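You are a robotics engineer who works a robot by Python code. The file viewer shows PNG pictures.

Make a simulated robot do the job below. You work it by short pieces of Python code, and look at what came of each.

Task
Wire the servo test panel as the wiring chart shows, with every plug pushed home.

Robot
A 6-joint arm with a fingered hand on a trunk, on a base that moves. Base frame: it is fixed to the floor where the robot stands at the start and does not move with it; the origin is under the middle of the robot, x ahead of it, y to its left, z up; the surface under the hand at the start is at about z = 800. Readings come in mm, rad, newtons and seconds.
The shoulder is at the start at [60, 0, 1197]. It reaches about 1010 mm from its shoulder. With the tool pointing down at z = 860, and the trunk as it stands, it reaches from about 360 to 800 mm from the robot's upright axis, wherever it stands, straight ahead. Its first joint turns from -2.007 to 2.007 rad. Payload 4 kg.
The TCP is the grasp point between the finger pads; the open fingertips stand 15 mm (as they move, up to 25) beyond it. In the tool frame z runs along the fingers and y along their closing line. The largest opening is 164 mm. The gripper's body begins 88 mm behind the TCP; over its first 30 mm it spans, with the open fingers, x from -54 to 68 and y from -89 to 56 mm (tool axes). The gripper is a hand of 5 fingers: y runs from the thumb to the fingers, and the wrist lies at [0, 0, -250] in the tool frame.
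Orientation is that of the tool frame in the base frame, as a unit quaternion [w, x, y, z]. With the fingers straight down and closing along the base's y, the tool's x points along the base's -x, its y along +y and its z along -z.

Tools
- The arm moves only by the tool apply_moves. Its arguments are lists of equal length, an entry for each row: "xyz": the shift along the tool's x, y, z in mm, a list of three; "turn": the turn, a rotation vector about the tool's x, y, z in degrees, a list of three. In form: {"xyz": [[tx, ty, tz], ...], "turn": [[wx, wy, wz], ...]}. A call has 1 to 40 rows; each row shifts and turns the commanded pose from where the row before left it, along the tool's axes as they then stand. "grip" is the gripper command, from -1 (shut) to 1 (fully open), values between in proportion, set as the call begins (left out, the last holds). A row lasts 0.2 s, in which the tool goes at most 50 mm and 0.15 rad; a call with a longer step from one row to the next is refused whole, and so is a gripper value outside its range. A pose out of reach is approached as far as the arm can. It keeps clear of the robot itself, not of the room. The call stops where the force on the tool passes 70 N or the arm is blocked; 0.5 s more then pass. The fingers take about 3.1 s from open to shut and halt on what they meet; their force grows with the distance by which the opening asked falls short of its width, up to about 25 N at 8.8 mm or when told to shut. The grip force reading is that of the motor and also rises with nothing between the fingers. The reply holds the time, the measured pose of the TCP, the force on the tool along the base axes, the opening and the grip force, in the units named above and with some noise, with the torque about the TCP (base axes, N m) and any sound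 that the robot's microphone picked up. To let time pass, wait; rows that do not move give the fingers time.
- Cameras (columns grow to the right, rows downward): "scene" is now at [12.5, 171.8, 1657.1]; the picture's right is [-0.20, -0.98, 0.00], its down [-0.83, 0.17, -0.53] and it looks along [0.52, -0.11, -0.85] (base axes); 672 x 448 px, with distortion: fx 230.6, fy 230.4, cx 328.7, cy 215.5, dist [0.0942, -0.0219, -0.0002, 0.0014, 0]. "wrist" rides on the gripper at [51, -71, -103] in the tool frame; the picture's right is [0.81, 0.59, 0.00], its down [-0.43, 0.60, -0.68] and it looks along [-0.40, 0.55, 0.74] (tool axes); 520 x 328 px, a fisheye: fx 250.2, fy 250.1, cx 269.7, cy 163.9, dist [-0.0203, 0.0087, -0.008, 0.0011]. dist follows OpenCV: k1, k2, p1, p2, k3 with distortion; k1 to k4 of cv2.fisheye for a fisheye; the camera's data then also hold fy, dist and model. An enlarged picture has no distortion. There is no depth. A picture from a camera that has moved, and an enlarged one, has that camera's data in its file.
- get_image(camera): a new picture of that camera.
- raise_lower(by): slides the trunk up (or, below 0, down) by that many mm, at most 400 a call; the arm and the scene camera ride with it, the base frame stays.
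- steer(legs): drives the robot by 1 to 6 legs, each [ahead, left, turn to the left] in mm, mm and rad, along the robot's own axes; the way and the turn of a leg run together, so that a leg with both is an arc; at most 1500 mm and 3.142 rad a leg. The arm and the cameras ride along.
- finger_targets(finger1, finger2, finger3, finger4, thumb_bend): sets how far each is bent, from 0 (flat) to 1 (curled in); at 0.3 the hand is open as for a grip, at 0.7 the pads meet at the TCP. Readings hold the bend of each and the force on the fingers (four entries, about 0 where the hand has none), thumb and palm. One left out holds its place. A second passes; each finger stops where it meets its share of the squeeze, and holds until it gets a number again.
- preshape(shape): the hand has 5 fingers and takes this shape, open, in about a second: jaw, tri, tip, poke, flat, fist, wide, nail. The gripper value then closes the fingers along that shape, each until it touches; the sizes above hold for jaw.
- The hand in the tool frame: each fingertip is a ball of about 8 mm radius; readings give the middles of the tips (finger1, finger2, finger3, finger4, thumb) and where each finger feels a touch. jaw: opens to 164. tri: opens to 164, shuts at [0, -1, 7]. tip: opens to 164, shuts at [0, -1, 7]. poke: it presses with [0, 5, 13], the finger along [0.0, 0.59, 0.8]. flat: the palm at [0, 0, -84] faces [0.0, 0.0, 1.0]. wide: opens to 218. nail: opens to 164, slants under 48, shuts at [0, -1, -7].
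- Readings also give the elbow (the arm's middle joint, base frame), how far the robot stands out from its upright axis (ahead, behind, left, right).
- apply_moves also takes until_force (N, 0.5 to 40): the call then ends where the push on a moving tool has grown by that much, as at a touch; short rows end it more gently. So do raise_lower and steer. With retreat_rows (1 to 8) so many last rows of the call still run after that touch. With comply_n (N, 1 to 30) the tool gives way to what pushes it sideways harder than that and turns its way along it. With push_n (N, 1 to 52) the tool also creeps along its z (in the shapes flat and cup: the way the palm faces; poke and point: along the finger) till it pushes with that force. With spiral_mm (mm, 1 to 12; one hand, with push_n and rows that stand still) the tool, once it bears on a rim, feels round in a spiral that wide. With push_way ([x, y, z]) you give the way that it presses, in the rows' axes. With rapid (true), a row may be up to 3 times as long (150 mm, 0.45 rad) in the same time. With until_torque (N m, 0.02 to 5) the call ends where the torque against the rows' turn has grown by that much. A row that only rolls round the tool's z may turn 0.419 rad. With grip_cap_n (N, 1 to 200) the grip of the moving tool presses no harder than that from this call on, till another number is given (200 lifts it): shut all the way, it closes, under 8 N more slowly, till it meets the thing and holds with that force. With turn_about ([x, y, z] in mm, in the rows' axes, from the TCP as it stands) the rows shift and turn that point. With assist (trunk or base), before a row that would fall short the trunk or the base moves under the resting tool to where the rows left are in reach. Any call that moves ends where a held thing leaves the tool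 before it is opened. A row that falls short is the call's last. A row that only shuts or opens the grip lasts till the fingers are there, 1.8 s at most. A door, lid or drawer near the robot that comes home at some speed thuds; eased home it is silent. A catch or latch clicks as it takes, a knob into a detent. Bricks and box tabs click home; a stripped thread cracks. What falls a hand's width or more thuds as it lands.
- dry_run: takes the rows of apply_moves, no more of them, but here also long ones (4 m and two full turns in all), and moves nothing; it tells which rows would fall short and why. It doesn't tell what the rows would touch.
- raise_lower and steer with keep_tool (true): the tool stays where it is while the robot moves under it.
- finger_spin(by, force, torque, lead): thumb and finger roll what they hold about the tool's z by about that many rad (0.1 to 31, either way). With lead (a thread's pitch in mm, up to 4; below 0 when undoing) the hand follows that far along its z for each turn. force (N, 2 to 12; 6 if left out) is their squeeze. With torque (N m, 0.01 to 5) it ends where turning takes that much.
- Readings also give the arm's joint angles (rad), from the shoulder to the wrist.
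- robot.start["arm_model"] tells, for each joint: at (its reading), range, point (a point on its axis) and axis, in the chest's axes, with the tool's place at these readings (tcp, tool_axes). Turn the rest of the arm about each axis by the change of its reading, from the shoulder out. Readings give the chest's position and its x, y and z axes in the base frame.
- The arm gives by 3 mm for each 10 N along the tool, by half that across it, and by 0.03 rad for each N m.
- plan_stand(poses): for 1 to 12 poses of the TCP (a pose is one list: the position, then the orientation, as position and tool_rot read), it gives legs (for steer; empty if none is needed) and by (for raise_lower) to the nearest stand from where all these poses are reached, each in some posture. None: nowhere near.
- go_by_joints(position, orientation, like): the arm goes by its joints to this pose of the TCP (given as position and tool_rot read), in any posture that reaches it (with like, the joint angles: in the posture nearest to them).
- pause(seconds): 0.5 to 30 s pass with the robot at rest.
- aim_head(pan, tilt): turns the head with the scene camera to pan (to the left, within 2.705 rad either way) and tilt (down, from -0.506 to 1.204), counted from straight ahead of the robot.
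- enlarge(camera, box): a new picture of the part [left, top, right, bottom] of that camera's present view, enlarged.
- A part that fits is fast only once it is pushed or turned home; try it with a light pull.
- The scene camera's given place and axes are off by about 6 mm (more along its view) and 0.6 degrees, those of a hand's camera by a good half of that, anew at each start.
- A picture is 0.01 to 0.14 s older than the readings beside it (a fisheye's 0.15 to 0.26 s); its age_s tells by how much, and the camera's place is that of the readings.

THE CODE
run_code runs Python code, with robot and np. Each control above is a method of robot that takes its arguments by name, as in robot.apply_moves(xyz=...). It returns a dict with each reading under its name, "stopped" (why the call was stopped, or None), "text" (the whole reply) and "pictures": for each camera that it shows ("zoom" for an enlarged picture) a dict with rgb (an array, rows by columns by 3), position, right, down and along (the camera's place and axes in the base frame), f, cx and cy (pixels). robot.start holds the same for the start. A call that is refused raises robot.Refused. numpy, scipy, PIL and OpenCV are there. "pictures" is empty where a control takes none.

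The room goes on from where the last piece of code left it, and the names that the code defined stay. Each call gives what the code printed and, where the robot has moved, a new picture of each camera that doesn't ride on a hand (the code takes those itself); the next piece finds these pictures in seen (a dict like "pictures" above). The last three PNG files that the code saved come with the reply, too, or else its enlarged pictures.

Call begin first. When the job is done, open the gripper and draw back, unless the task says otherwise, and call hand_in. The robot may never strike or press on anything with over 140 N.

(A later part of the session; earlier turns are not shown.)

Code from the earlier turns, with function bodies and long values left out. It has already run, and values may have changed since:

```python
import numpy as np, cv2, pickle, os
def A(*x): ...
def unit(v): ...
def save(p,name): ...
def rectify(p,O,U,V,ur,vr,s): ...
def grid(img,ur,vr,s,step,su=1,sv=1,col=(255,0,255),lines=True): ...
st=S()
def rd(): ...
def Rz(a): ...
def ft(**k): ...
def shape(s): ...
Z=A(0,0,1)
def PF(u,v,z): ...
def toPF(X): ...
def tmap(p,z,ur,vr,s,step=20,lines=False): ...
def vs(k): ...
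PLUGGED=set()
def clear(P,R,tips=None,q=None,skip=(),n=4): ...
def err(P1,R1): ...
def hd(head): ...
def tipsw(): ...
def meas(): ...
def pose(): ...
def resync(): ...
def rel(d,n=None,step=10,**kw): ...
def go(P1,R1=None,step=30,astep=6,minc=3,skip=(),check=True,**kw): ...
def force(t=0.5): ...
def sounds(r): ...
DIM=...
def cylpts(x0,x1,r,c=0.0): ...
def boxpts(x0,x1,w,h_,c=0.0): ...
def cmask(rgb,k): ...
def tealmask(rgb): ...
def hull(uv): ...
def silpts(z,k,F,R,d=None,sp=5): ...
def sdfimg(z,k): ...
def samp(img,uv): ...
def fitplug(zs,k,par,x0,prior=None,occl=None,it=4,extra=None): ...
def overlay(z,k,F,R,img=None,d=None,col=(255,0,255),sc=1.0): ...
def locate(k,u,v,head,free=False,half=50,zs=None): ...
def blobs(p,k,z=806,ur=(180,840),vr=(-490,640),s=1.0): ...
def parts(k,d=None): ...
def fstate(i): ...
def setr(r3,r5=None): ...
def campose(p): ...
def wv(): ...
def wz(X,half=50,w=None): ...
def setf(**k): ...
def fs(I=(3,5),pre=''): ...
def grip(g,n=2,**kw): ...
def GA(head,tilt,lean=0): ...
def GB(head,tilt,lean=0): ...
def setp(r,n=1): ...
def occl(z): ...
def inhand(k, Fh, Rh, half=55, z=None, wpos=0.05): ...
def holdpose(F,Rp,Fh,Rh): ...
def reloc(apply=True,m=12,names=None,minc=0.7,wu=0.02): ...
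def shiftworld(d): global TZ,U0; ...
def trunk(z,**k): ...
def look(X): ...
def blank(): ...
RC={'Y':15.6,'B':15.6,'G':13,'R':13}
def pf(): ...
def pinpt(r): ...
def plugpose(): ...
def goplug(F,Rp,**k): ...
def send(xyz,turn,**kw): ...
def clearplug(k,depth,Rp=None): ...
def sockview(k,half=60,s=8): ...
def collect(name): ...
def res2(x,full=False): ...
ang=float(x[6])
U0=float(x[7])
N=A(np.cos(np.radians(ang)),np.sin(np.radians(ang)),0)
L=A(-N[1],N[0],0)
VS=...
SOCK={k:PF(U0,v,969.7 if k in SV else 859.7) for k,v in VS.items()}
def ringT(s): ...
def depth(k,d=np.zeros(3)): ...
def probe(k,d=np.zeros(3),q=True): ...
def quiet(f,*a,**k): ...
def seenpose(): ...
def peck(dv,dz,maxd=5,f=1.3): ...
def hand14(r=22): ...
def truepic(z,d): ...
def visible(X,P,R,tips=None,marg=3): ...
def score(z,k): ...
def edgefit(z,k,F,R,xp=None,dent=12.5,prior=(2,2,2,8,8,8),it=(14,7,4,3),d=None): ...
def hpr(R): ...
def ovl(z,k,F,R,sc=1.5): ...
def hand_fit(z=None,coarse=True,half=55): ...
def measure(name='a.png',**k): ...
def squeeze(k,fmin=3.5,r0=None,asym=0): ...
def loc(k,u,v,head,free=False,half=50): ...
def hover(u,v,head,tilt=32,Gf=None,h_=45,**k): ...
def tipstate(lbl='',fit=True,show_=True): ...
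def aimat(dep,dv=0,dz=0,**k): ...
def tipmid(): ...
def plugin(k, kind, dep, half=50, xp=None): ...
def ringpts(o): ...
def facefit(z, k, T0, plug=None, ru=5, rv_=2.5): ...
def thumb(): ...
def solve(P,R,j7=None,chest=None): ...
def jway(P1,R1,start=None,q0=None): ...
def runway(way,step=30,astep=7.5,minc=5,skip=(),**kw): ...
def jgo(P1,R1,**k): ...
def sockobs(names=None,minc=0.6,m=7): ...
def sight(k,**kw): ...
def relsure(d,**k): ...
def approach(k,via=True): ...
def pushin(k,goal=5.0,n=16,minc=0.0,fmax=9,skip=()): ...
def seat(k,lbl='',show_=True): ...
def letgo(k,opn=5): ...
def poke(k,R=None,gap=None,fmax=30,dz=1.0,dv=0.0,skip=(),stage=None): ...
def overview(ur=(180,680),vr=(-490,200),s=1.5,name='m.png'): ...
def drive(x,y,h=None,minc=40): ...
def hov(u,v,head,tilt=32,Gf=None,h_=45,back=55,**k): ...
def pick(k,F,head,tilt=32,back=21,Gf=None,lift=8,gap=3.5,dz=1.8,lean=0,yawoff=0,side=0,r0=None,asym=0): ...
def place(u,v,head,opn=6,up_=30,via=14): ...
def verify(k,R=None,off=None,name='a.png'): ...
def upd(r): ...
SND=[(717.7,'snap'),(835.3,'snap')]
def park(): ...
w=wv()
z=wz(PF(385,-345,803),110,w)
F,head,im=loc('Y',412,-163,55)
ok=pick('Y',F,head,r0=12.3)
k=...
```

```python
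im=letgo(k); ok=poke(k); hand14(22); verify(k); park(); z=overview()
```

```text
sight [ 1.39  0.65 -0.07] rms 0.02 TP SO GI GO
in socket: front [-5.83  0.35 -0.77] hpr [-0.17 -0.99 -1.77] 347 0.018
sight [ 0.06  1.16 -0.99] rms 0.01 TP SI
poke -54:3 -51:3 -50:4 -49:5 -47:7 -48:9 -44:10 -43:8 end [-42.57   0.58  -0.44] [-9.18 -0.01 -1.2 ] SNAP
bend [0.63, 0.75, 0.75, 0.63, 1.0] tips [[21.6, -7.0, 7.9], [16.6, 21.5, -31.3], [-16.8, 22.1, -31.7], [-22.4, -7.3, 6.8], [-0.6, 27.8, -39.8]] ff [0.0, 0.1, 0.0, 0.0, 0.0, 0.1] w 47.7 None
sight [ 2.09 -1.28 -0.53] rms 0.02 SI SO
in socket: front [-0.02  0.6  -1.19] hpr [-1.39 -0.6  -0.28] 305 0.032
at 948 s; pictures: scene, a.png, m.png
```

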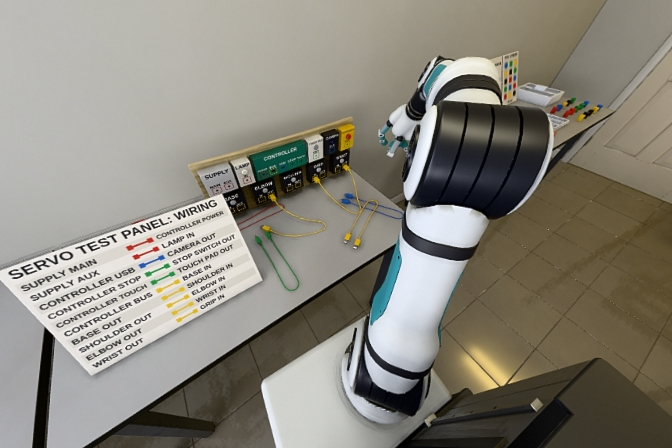

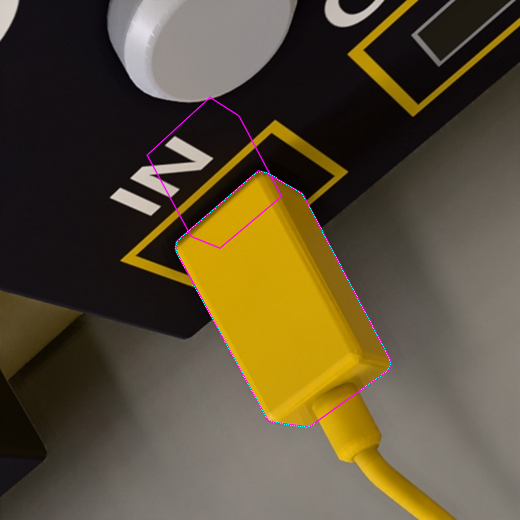

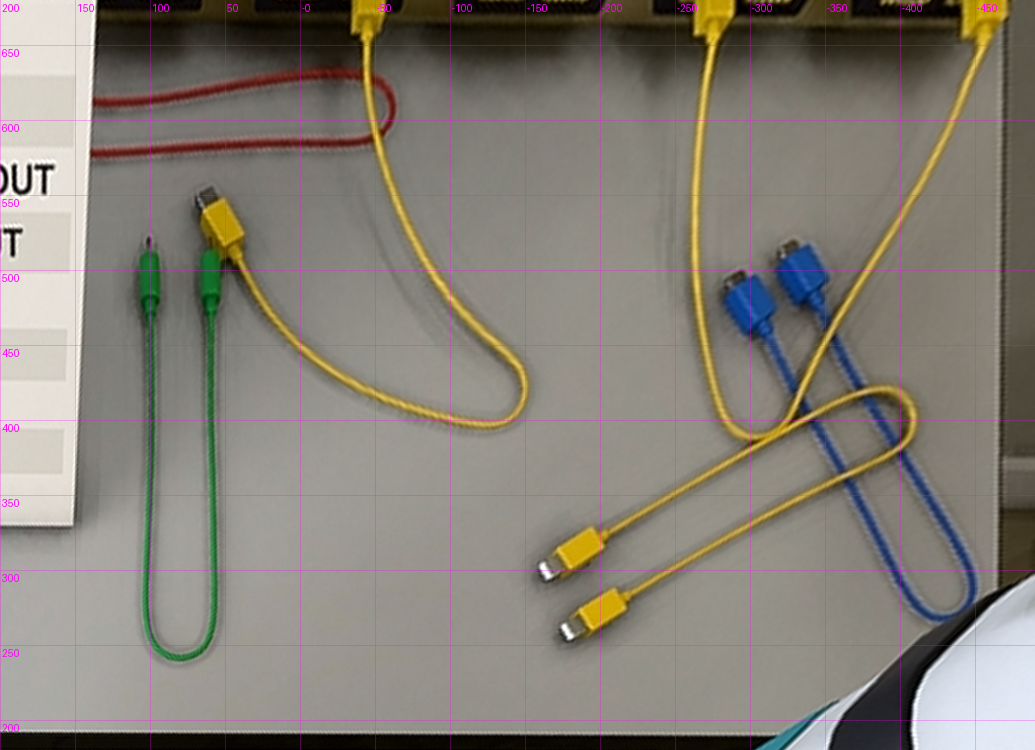

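```python
def posture(u,v,head,tilt=32,Gf=None,z=810,base=None):
    R=(Gf or GA)(head,tilt); P=PF(u,v,z)-hd(head)*21-R@pinpt(15); ch=None if base is None else A(base)
    m,q=solve(P,R,chest=ch); return round(m,2),q
for b in [None,(-128,27,1150),(-128,200,1100),(-200,200,1150)]:
    print(b,posture(305,-172,118,base=b),posture(U0,VS['SO'],0,z=864,base=b),posture(U0,VS['EI'],0,z=864,base=b))
```

```text
None (0.09, array([0.57, 0.67, 0.  , 1.68, 0.22, 1.32, 0.31])) (0.61, array([0.26, 0.57, 0.  , 1.67, 0.48, 0.4 , 2.4 ])) (0.0, array([-0.04,  0.5 ,  0.  ,  1.8 ,  0.1 ,  0.29,  3.  ]))
(-128, 27, 1150) (0.28, array([0.57, 0.91, 0.  , 1.62, 0.24, 1.14, 0.26])) (0.9, array([0.26, 0.8 , 0.  , 1.66, 0.88, 0.24, 1.97])) (0.35, array([-0.04,  0.73,  0.  ,  1.79,  0.44,  0.07,  2.66]))
(-128, 200, 1100) (-0.06, array([0.79, 1.07, 0.  , 1.15, 0.11, 1.48, 0.16])) (0.9, array([0.53, 0.85, 0.  , 1.4 , 0.67, 0.52, 2.  ])) (0.83, array([0.28, 0.67, 0.  , 1.73, 0.75, 0.29, 2.09]))
(-200, 200, 1150) (-0.2, array([0.72, 1.37, 0.  , 0.7 , 0.14, 1.62, 0.24])) (0.83, array([0.47, 1.12, 0.  , 1.03, 0.55, 0.58, 2.17])) (0.73, array([0.25, 0.92, 0.  , 1.42, 0.6 , 0.32, 2.27]))
at 948 s; pictures: none, as the robot has not moved
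```

```python
lib27=r'''
BIAS={'Y':(0.6,-1.0),'B':(0.3,-0.5),'G':(0,0),'R':(0,0)}
def approach(k,via=True,far=-70):
    st.sk=k; st.T=SOCK[k].copy(); dv,dz=BIAS[st.k]
    if via:
        F,Rp_=plugpose(); goplug(PF(toPF(F)[0],toPF(F)[1],max(toPF(F)[2],850)),Rp_,step=20); aimat(far,astep=5)
    aimat(-27,step=12); rd(); quiet(sight,k); hand_fit()
    aimat(-11,dv,dz,step=8,minc=0); rd(); sight(k); hand_fit()
    if st.inf['n']<50 or min(pf())<1.5: raise Exception('plug not seen')
    aimat(-3,dv,dz,step=4,minc=-3); rd(); return seat(k,'at -3')
def pushin(k,goal=6.0,n=16,minc=0.0,fmax=9,skip=()):
    gap,t,e=seat(k,show_=False); x0=st.rel[0]; dv,dz=BIAS[st.k]; log=[]; out='steps'
    for i in range(n):
        lev=st.rel[0]+DIM[st.k]['Lm']
        if t[0]<1.2: corr=-L*np.clip(t[1]-dv,-1,1)*0.7*(t[0]<-0.5)
        else: corr=L*np.clip(np.radians(e[0])*lev*0.7,-0.9,0.9)-Z*np.clip(np.radians(e[1])*lev*0.7,-0.9,0.9)
        rel(N*1.5+corr,n=2,filt=0); rd(); g0=gap; gap,t,e=seat(k,show_=False); c=clear(*pose(),skip=skip)[0]; f=toPF(st.r['mean force'])
        log.append(f"gap {gap:.1f} tip{t[1:]} hpr{np.round(e,1)} x{st.rel[0]:.1f} z{st.rel[2]:.1f} F{np.round(f,1)} {c if c[0]<3 else ''}")
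        if gap<goal: out='in'
        elif t[0]<1.3 and f[0]<-3.2: out='rim'
        elif st.rel[0]<x0-5 or min(pf())<1.5: out='slip'
        elif c[0]<minc: out='near '+c[1]
        elif f[0]<-fmax: out='force'
        else: continue
        break
    print('\n'.join(log[-2:] if out=='in' else log)); print(out,len(log)); return out
def finish(k,**kw):
    im=letgo(k); ok=poke(k,**kw); hand14(22); return verify(k)
def hand14(r=22):
    if st.r['shape']!='poke': shape('poke'); rd()
    setf(f1=45,f4=45); setf(f1=45,f4=45); ft(thumb_bend=1.0); ft(thumb_bend=1.0); setp(30); setp(r)
    b=st.r['bend']; assert b[4]>0.95 and abs(b[1]-0.75)<0.03 and abs(b[2]-0.75)<0.03,b
'''
open('lib27.py','w').write(lib27); exec(lib27)
trunk(1090); hov(303,-172,118)
F,head,im=loc('Y',303,-172,118); save(im,'b.png')
ok=pick('Y',F,head,r0=12.3)
if ok:
    k='SO'; approach(k); res_=pushin(k); save(ovl(st.z,'Y',*plugpose()),'a.png')
```

```text
trunk None [-127.5, 24.9, 1089.2]
Traceback (most recent call last):
  File "code96", line 36, in <module>
    trunk(1090); hov(303,-172,118)
                 ~~~^^^^^^^^^^^^^^
  File "code86", line 4, in hov
    if np.linalg.norm(P-P0)>120: jgo(P+Z*max(40,min(120,P0[2]-P[2])),R,**k)
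                                 ~~~^^^^^^^^^^^^^^^^^^^^^^^^^^^^^^^^^^^^^^^
Exception: no posture -0.14588554353304461 [0.59 0.58 0.   1.52 0.21 1.56 0.34]
at 950 s; pictures: scene
```

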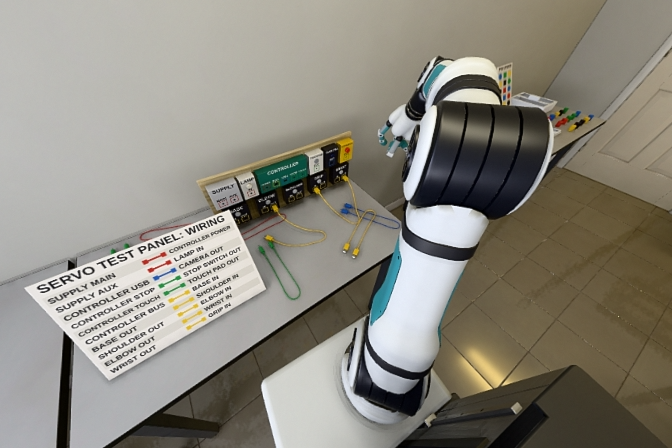

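```python
jgo(PF(340,-240,940),GA(60,28)); hov(303,-172,118,h_=38,back=48)
F,head,im=loc('Y',303,-172,118); save(im,'b.png')
ok=pick('Y',F,head,r0=12.3)
if ok:
    k='SO'; approach(k); res_=pushin(k); save(ovl(st.z,'Y',*plugpose()),'a.png')
```

```text
loc [ 302.64 -179.13  805.19] [122.78  -0.     0.15] 260 0.021
touch z [809.4 808.8] (0.1, 0.2) squeeze r=12.3  f1[13.98  0.65  8.8 ] F=7.4 t=[7.9, -4.5, 9.1] f4[14.33 -0.24  9.3 ] F=7.5 t=[-9.1, -3.2, 9.1] ft [-0.9, -0.2, 2.7]
plug [ 303.05 -179.61  811.78] hpr [122.02  -0.08   1.66] from pinch [20.17  0.34 -3.82] n 147 0.011 F (6.7, 6.6)
 f1[14.12  1.54  9.4 ] F=6.7 t=[8.2, -3.9, 9.2] f4[14.33 -0.24  9.3 ] F=6.6 t=[-9.4, -4.9, 8.5] ft [-0.3, 0.7, 0.3]
sight [ 1.32  0.6  -0.3 ] rms 0.01 SI SO
at -3 gap 15.4 tip [-3.05  1.26 -1.26] hpr [ 0.19 -0.04 -0.29] pinch [20.16  0.48 -4.15] F [-0.22  0.61  0.08] (6.6, 6.5) face q37 -0.2 -0.8
gap 6.4 tip[ 0.3  -0.25] hpr[ 0.6 -0.3 -0. ] x19.8 z-4.8 F[-4.8  0.1  0.8] 
gap 5.8 tip[ 0.41 -0.66] hpr[-1.3  0.7  0.1] x19.8 z-4.3 F[-5.4  0.   0.7] 
in 10
at 987 s; pictures: scene, b.png, a.png
```

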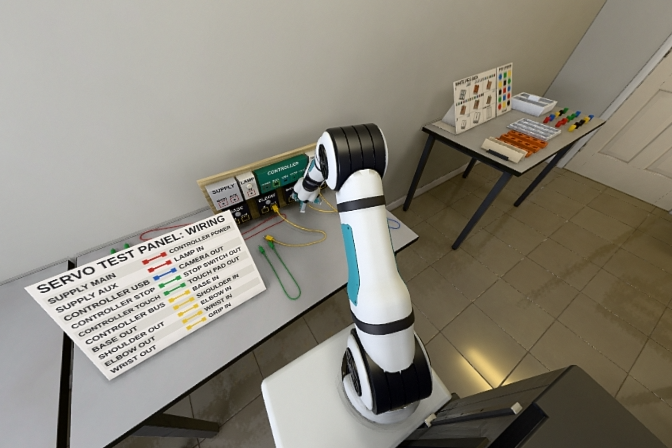

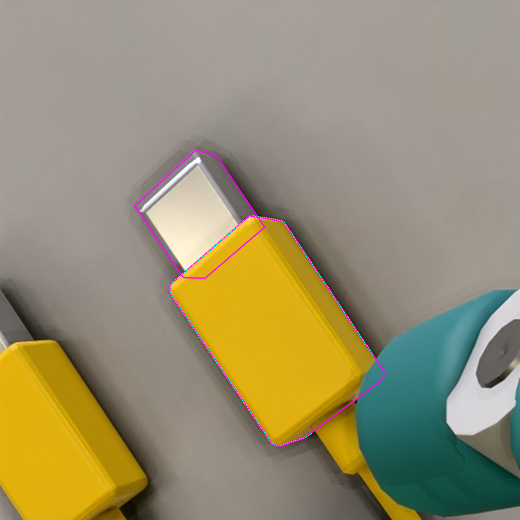

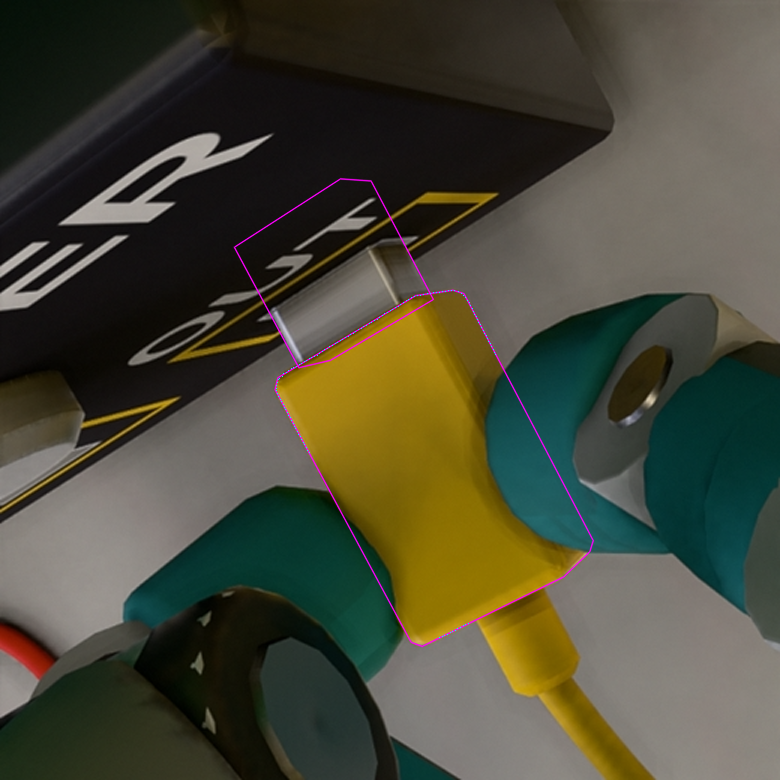

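```python
print(finish(k)); park(); z=overview()
```

```text
sight [ 0.62  0.8  -0.48] rms 0.01 SI SO
in socket: front [-5.65  0.22 -0.23] hpr [-0.96 -0.33 -0.4 ] 325 0.022
sight [-0.8  -0.03 -0.67] rms 0.06 TOUCH EI
poke -51:2 -51:3 -50:4 -50:4 -47:7 -45:10 -43:8 end [-43.49  -0.54  -0.26] [-8.31 -0.11 -0.48] SNAP
sight [-0.33 -0.99  0.47] rms 0.04 STOP EI SI
in socket: front [-0.    0.73 -0.88] hpr [-2.11  0.52 -0.49] 310 0.03
0.0006401965658282937
at 1040 s; pictures: scene, a.png, m.png
```

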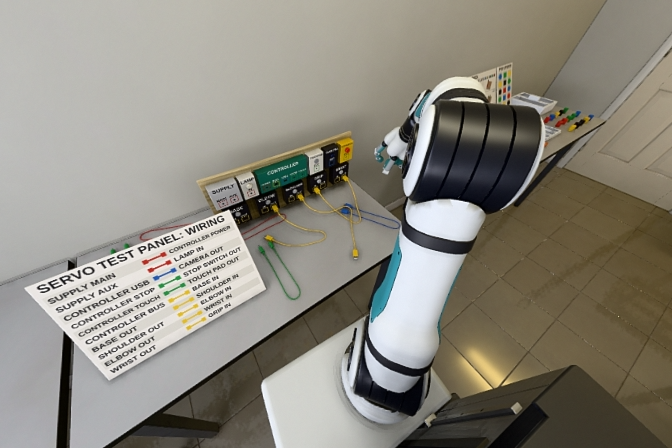

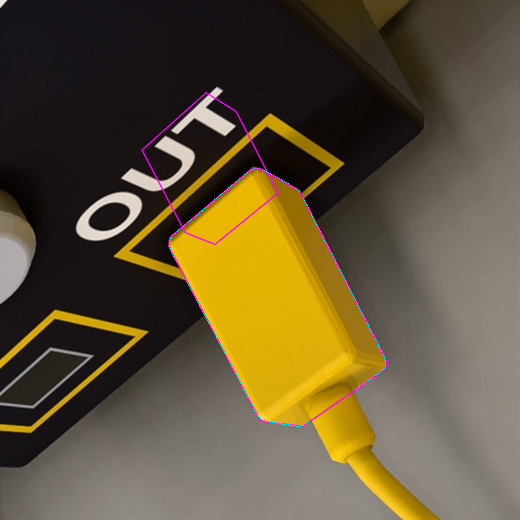

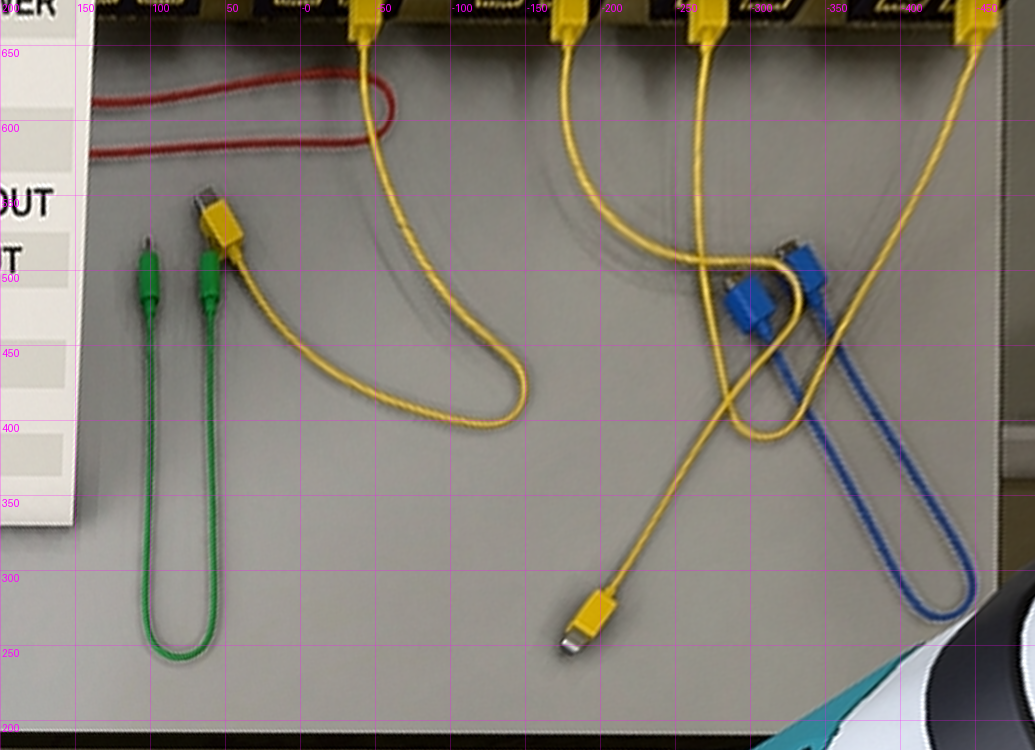

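```python
for b in [(-128,27,1090),(-128,27,1200),(-100,150,1200),(-60,150,1200),(-60,200,1150),(-128,150,1260)]:
    print(b,posture(258,-188,143,base=b),posture(258,-188,143,z=850,base=b)[0],posture(U0,VS['EI'],0,z=864,base=b))
```

```text
(-128, 27, 1090) (0.19, array([0.52, 0.76, 0.  , 1.71, 0.02, 1.23, 0.02])) 0.12 (0.08, array([-0.04,  0.61,  0.  ,  1.81,  0.17,  0.17,  2.92]))
(-128, 27, 1200) (0.33, array([0.52, 1.  , 0.  , 1.61, 0.02, 1.08, 0.02])) 0.29 (0.79, array([-0.04,  0.84,  0.  ,  1.76,  2.07,  0.03,  1.03]))
(-100, 150, 1200) (0.23, array([ 0.72,  1.09,  0.  ,  1.41, -0.1 ,  1.19, -0.11])) 0.18 (0.74, array([0.2 , 0.81, 0.  , 1.83, 1.79, 0.16, 1.1 ]))
(-60, 150, 1200) (0.3, array([ 0.77,  1.04,  0.  ,  1.54, -0.13,  1.11, -0.13])) 0.25 (0.61, array([0.22, 0.75, 0.  , 1.96, 2.15, 0.19, 0.71]))
(-60, 200, 1150) (0.17, array([ 0.83,  1.  ,  0.  ,  1.44, -0.15,  1.25, -0.19])) 0.12 (0.62, array([0.32, 0.65, 0.  , 1.95, 1.49, 0.21, 1.3 ]))
(-128, 150, 1260) (0.21, array([ 0.69,  1.28,  0.  ,  1.22, -0.08,  1.2 , -0.09])) 0.19 (0.9, array([0.19, 1.  , 0.  , 1.66, 1.93, 0.16, 0.96]))
at 1040 s; pictures: none, as the robot has not moved
```

```python
drive(-75,170); trunk(1130); look(PF(450,-150,800))
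jgo(PF(310,-230,950),GA(70,25)); hov(258,-188,143,h_=36,back=46)
F,head,im=loc('Y',258,-188,143); save(im,'b.png')
ok=pick('Y',F,head,r0=12.3,back=22)
if ok:
    k='EI'; print(clearplug(k,3),clearplug(k,6.5))
    F,Rp_=plugpose(); goplug(F+Z*35,Rp_); goplug(PF(380,-80,865),Rz(ang+60),astep=5)
    approach(k); save(ovl(st.z,'Y',*plugpose()),'a.png')
```

```text
drive None [-78.9, 166.6, 0.011]
trunk None [-72.2, 166.2, 1128.8]
loc [ 255.53 -193.18  805.31] [144.15  -0.11   0.35] 294 0.023
touch z [810.  808.6] (0.1, 0.4) squeeze r=12.3  f1[14.55  0.52  7.6 ] F=8.0 t=[8.7, -3.7, 7.6] f4[14.93 -0.96  9.1 ] F=7.9 t=[-9.1, -3.9, 9.2] ft [1.1, 0.5, 2.2]
plug [ 255.68 -194.28  812.14] hpr [144.73   0.01  -2.23] from pinch [22.25 -0.12 -4.41] n 165 0.017 F (7.0, 7.1)
 f1[13.69 -0.07  8.8 ] F=7.0 t=[7.6, -3.9, 8.1] f4[15.64 -2.35  8.9 ] F=7.1 t=[-9.0, -4.1, 9.0] ft [-0.3, 0.1, 0.2]
(0.59, 0.0, [(0.4, 'plugEO', 'f1l2'), (14.8, 'knob', 'f5l0'), (17.5, 'upper', 'cam'), (21.0, 'lower', 'f5l0')]) (0.6, 0.0, [(-0.3, 'plugEO', 'f1l2'), (11.5, 'knob', 'f5l0'), (14.0, 'upper', 'cam'), (17.5, 'lower', 'f5l0')])
sight [ 1.35  0.57 -0.17] rms 0.05 BI BO EI
at -3 gap 15.6 tip [-3.27  0.41 -1.14] hpr [0.35 2.19 1.18] pinch [22.13 -0.3  -3.39] F [-0.3   0.08 -0.09] (7.0, 6.9) face q36 -0.2 -0.1
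at 1073 s; pictures: scene, b.png, a.png
```

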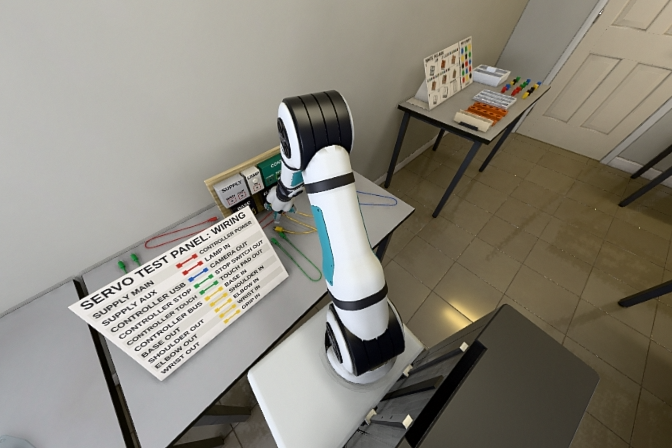

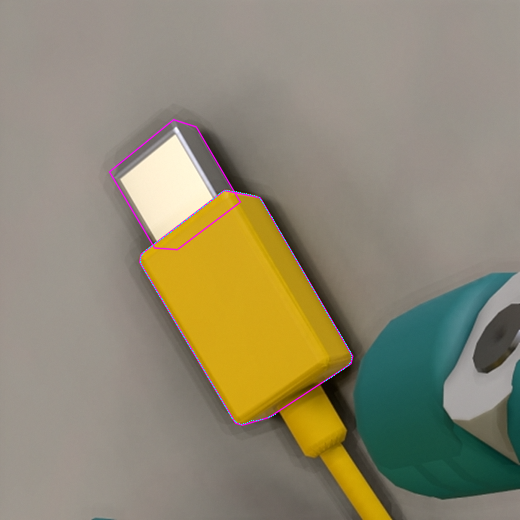

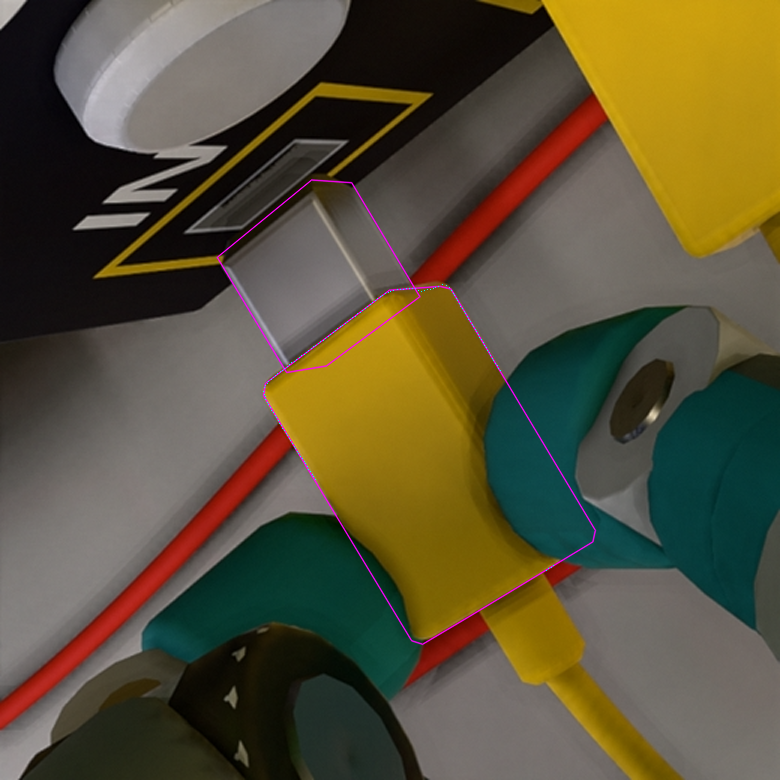

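```python
lib28=r'''
def nbrs(k): return [n for n in PLUGGED if n!=k and abs(SOCK[n][2]-SOCK[k][2])<5 and abs(vs(n)-vs(k))<45]
def nskip(k): return tuple('plug'+n for n in nbrs(k))
def letgo(k,opn=5):
    f=toPF(st.r['mean force']); rel(N*max(f[0]*0.55,-4.5),n=2,filt=0); r1,r4=max(fstate(1)[0],RC[st.k]-1.5),max(fstate(4)[0],RC[st.k]-1.5)
    o1=3.2 if any(vs(n)<vs(k) for n in nbrs(k)) else opn+1.5; o4=3.2 if any(vs(n)>vs(k) for n in nbrs(k)) else opn+1.5
    setf(f1=r1+o1,f4=r4+o4); print('open',pf(),end=' ')
    relsure(-N*(DIM[st.k]['L']-st.rel[0]+14)+Z*5,step=3); rd(); resync()
    quiet(sight,k); F1,R1,im=plugin(k,st.k,DIM[st.k]['Lm']-st.gap); st.gap=-(F1-st.T)@N; return im
'''
open('lib28.py','w').write(lib28); exec(lib28)
res_=pushin(k,skip=nskip(k))
if res_=='in': print(finish(k)); park(); z=overview()
```

```text
gap 6.0 tip[ 0.82 -1.03] hpr[ 0.   0.2 -0.5] x21.3 z-5.2 F[-5.   0.   0.4] 
gap 5.9 tip[ 0.9  -1.29] hpr[-0.1  0.1 -0.7] x21.3 z-5.4 F[-4.7 -0.2  0.4] 
in 9
open (0.0, 0.0) in socket: front [-5.95  0.23 -0.24] hpr [-0.55  0.94 -1.02] 346 0.018
sight [ 0.52 -1.02 -0.36] rms 0.03 POWER STOP BI
poke -54:3 -52:3 -50:5 -52:4 -48:6 -47:8 -45:11 -43:9 end [-42.52   0.42  -1.08] [-9.5  -1.26 -1.14] SNAP
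sight [-0.3  -0.32  0.47] rms 0.08 LAMP BI BO
in socket: front [ 0.52  0.87 -1.18] hpr [ 0.1  -0.04 -0.96] 309 0.038
-0.518013907209632
at 1136 s; pictures: scene, a.png, m.png
```

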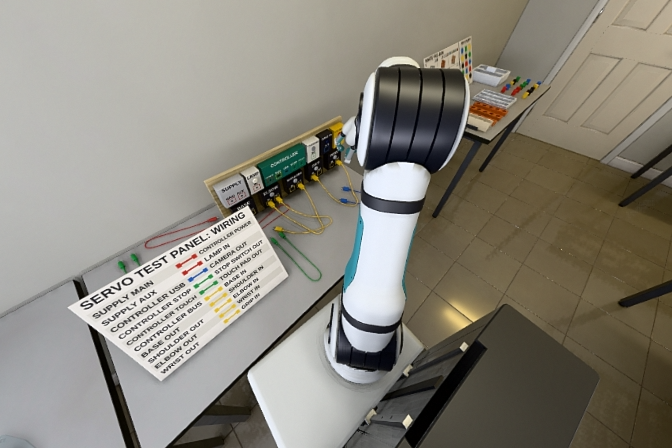

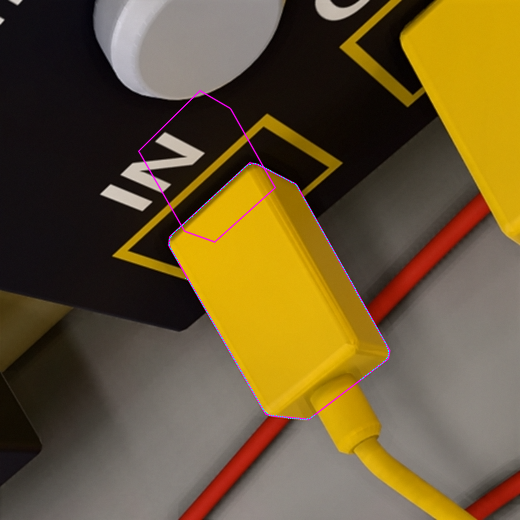

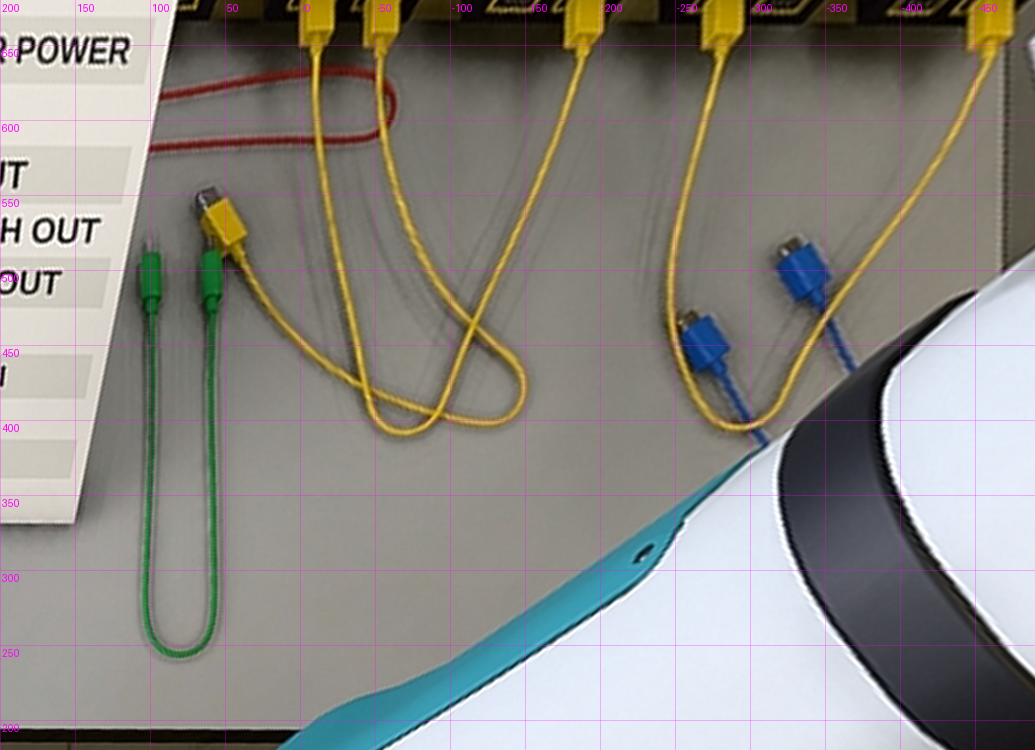

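```python
drive(-110,0); trunk(1060); look(PF(450,-200,800))
jgo(PF(520,-330,930),GA(0,32)); rd(); st.sk=None; sight('SS')
z=wz(PF(U0-8,-415,1007),70); d=PF(*st.d)
img=grid(rectify(z,PF(U0,-415.1,1007)+d,N,-Z,(-30,10),(-25,25),10),(-30,10),(-25,25),10,5,1,-1)
print(toPF(z['position']),toPF(unit(PF(U0,-415,1007)-z['position'])))
save(np.hstack([z['rgb'][:500],img]),'a.png'); save(wv(),'w.png')
```

```text
drive None [-103.4, -2.6, 0.012]
trunk None [-101.7, -1.2, 1061.4]
sight [0.29 0.44 0.26] rms 0.06 STOP TOUCH TP GO
[ 528.11 -381.33 1053.92] [ 0.86 -0.3  -0.41]
at 1144 s; pictures: scene, a.png, w.png
```

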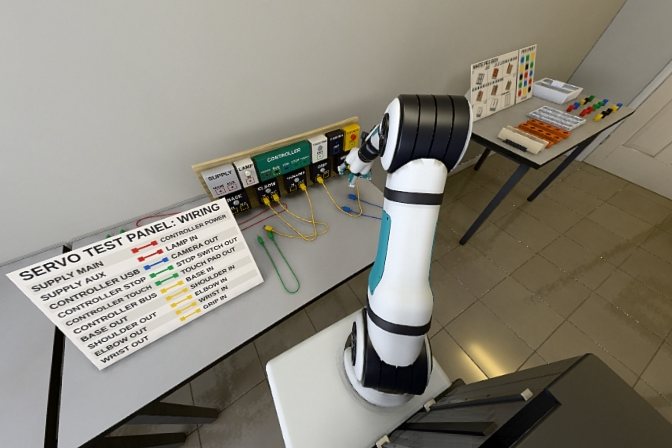

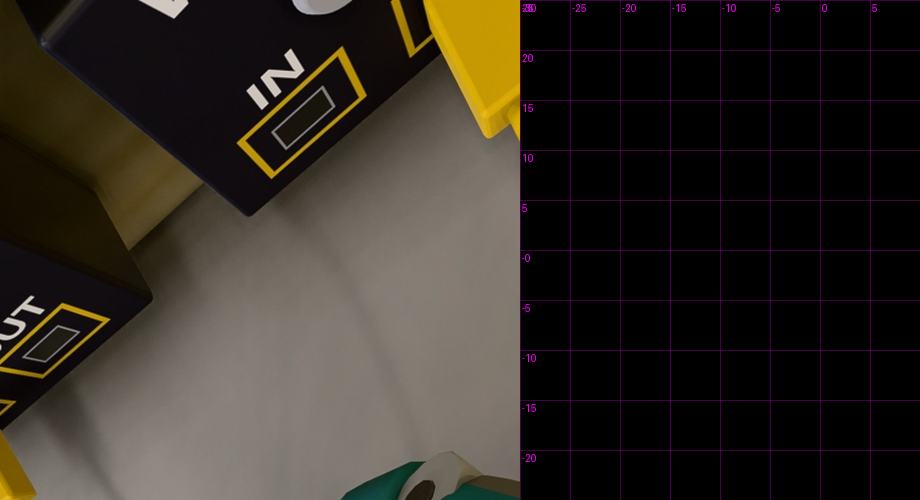

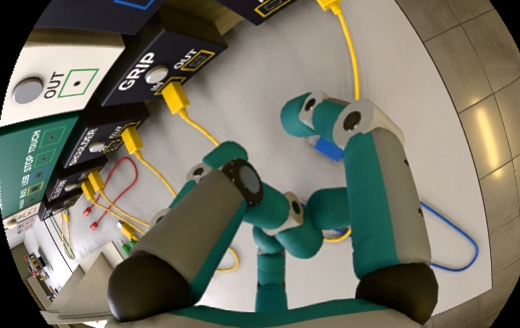

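```python
jgo(PF(545,-440,985),GA(-15,32)); rd(); st.sk=None; sight('SS'); d=PF(*st.d); ims=[]
for v in (-415.1,-335.1,-255.1):
    z=wz(PF(U0-8,v,1007),60); dr=unit(PF(U0,v,1007)-z['position']); print(toPF(dr)); e=unit(np.cross(N,dr))
    ims.append(grid(rectify(z,PF(U0,v,1007)+d,N,e,(-30,10),(-25,25),10),(-30,10),(-25,25),10,5))
save(np.hstack(ims),'a.png'); save(wv(),'w.png')
```

```text
sight [ 0.45 -0.76  0.27] rms 0.10 TP CAM SS WI
[ 0.56  0.5  -0.66]
[ 0.42  0.76 -0.49]
[ 0.32  0.87 -0.37]
at 1147 s; pictures: scene, a.png, w.png
```

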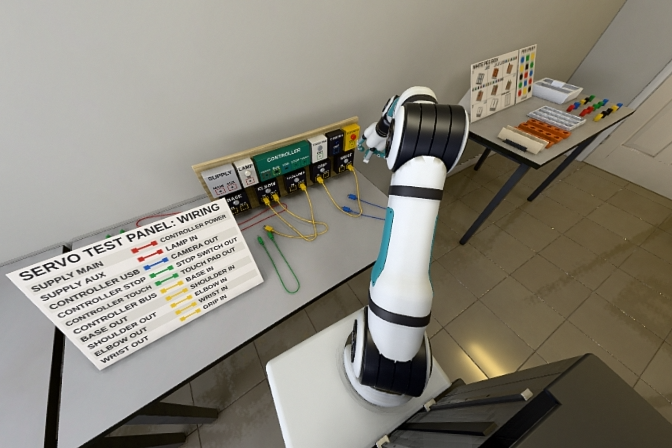

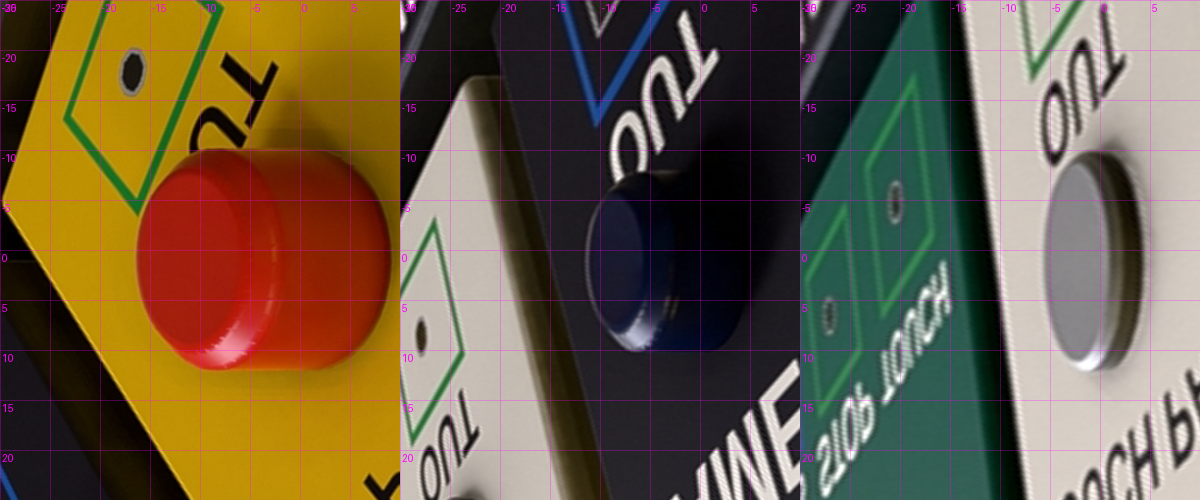

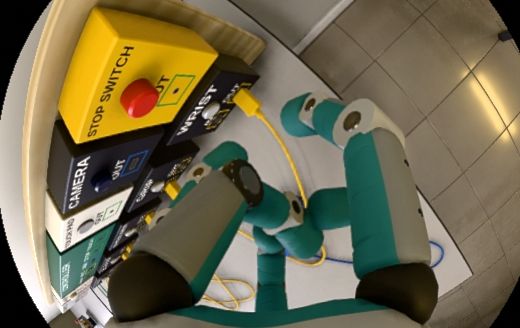

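```python
src=open('lib7.py').read(); i0=src.index('def envd'); i1=src.index('RECT=')
exec(src[i0:i1].replace("('tp',-257.6,1007,9),('cam',-337.4,1007,14),('stop',-417.3,1007,18)","('tp',-257.6,1008,4.5),('cam',-337.4,1008,10.5),('stop',-417.3,1008,12.5)").replace("898,8)","898,7)"))
setp(19); R=GA(10,37); jgo(PF(420,-200,950),R); jgo(PF(320,-150,835)-R@pinpt(15.6),R)
r=quiet(rel,-Z*28,step=0.8,until_force=1.5); rd(); print([round(toPF(t)[2],1) for t in tipsw()],st.r['finger forces'],st.r.get('touch'),force())
rel(Z*60,step=15)
print(posture(540,55,27),posture(540,55,27,tilt=20),posture(330,-40,-20,tilt=20))
hov(540,55,27,tilt=22); F,head,im=loc('Y',538,53,27); save(np.hstack([im,cv2.resize(wv()['rgb'],(824,520))]),'a.png')
```

```text
Traceback (most recent call last):
  File "code104", line 4, in <module>
    setp(19); R=GA(10,37); jgo(PF(420,-200,950),R); jgo(PF(320,-150,835)-R@pinpt(15.6),R)
                                                    ~~~^^^^^^^^^^^^^^^^^^^^^^^^^^^^^^^^^^
Exception: no posture -0.05004396862139471 [0.63 0.16 0.   2.62 1.72 0.49 0.62]
at 1151 s; pictures: scene
```

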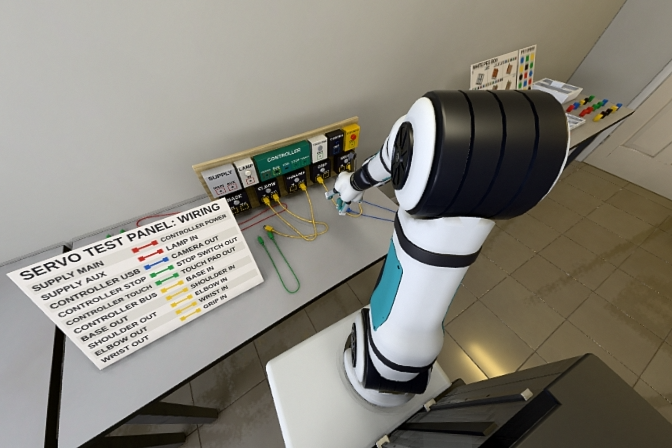

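```python
drive(-200,40); trunk(1030); look(PF(450,-150,800))
R=GA(20,37); jgo(PF(340,-170,835)-R@pinpt(15.6),R)
r=quiet(rel,-Z*28,step=0.8,until_force=1.5); rd(); print([round(toPF(t)[2],1) for t in tipsw()],st.r['finger forces'],st.r.get('touch'),force())
relsure(Z*60,step=15)
print(posture(540,55,27),posture(540,55,27,tilt=20),posture(330,-40,10,tilt=20))
hov(540,55,27,tilt=22); F,head,im=loc('Y',538,53,27); save(np.hstack([im,cv2.resize(wv()['rgb'],(760,520))]),'a.png')
```

```text
drive None [-199.1, 39.5, 0.015]
trunk None [-198.8, 41.5, 1031.3]
[np.float64(810.3), np.float64(824.1), np.float64(824.0), np.float64(809.9), np.float64(827.5)] [0.0, 0.2, 0.4, 0.1, 0.1, 0.0] None [-0.08  0.27  0.5 ]
(0.78, array([0.05, 0.61, 0.  , 1.79, 0.88, 0.4 , 1.77])) (0.68, array([-0.  ,  0.66,  0.  ,  1.63,  0.34,  0.58,  2.32])) (0.23, array([0.22, 0.23, 0.  , 2.33, 0.55, 0.31, 2.15]))
loc [532.36  52.36 806.07] [30.57 -0.46  0.48] 291 0.019
at 1172 s; pictures: scene, a.png
```

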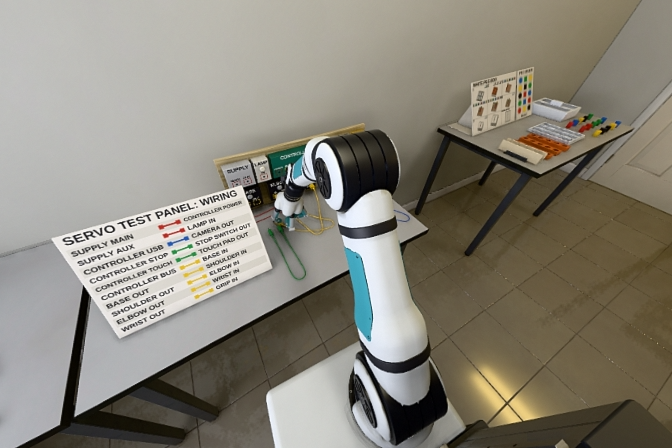

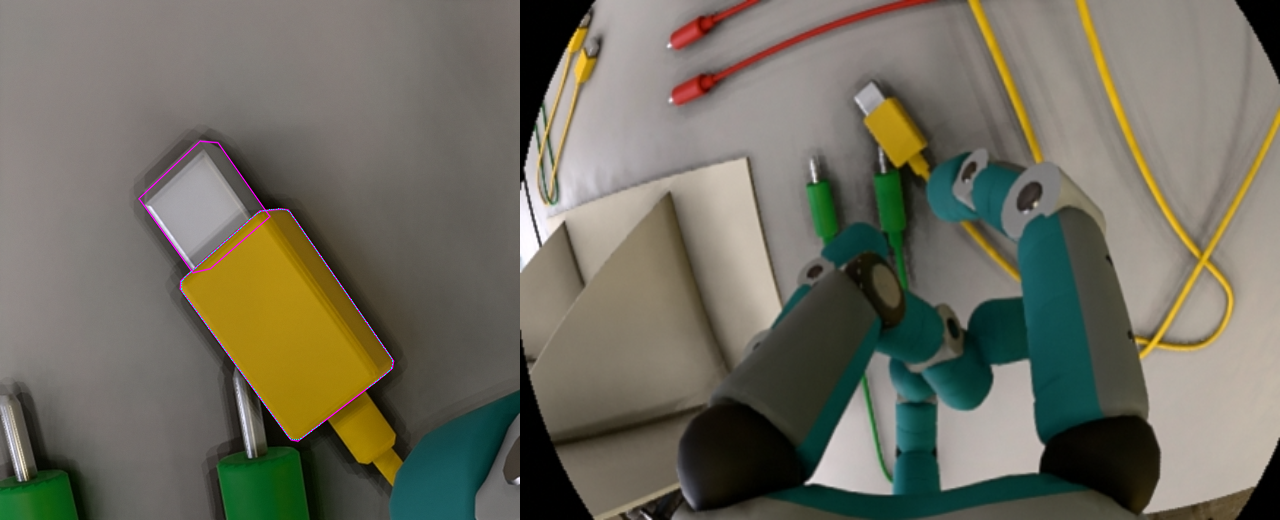

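```python
ok=pick('Y',F,head,tilt=22,back=8,r0=13,lift=22,side=-0.5)
if ok:
    for u,v,hh_,zz in [(440,30,40,835),(345,-10,35,830),(330,-90,30,830)]:
        goplug(PF(u,v,zz),Rz(ang+hh_),step=15,astep=4); print(pf(),end=' ')
    place(345,-170,15); park(); z=overview()
```

```text
touch z [809.5 809. ] (0.2, 0.3) squeeze r=13.0  f1[15.63  0.77  7.1 ] F=5.2 t=[9.2, -3.9, 6.8] f4[14.23 -0.21  6.9 ] F=5.0 t=[-8.0, -3.1, 6.6] ft [0.4, -1.0, 0.7]
plug [531.4   50.78 826.66] hpr [29.74  0.32  0.32] from pinch [ 7.27 -0.07 -5.95] n 110 0.018 F (4.9, 4.7)
 f1[13.95  1.06  7.2 ] F=4.9 t=[7.1, -3.6, 6.8] f4[15.72 -0.17  6.1 ] F=4.7 t=[-9.1, -2.9, 7.0] ft [0.3, 0.5, -1.1]
(4.8, 4.8) (4.9, 4.9) (4.8, 4.8)
at 1197 s; pictures: scene, a.png, m.png
```

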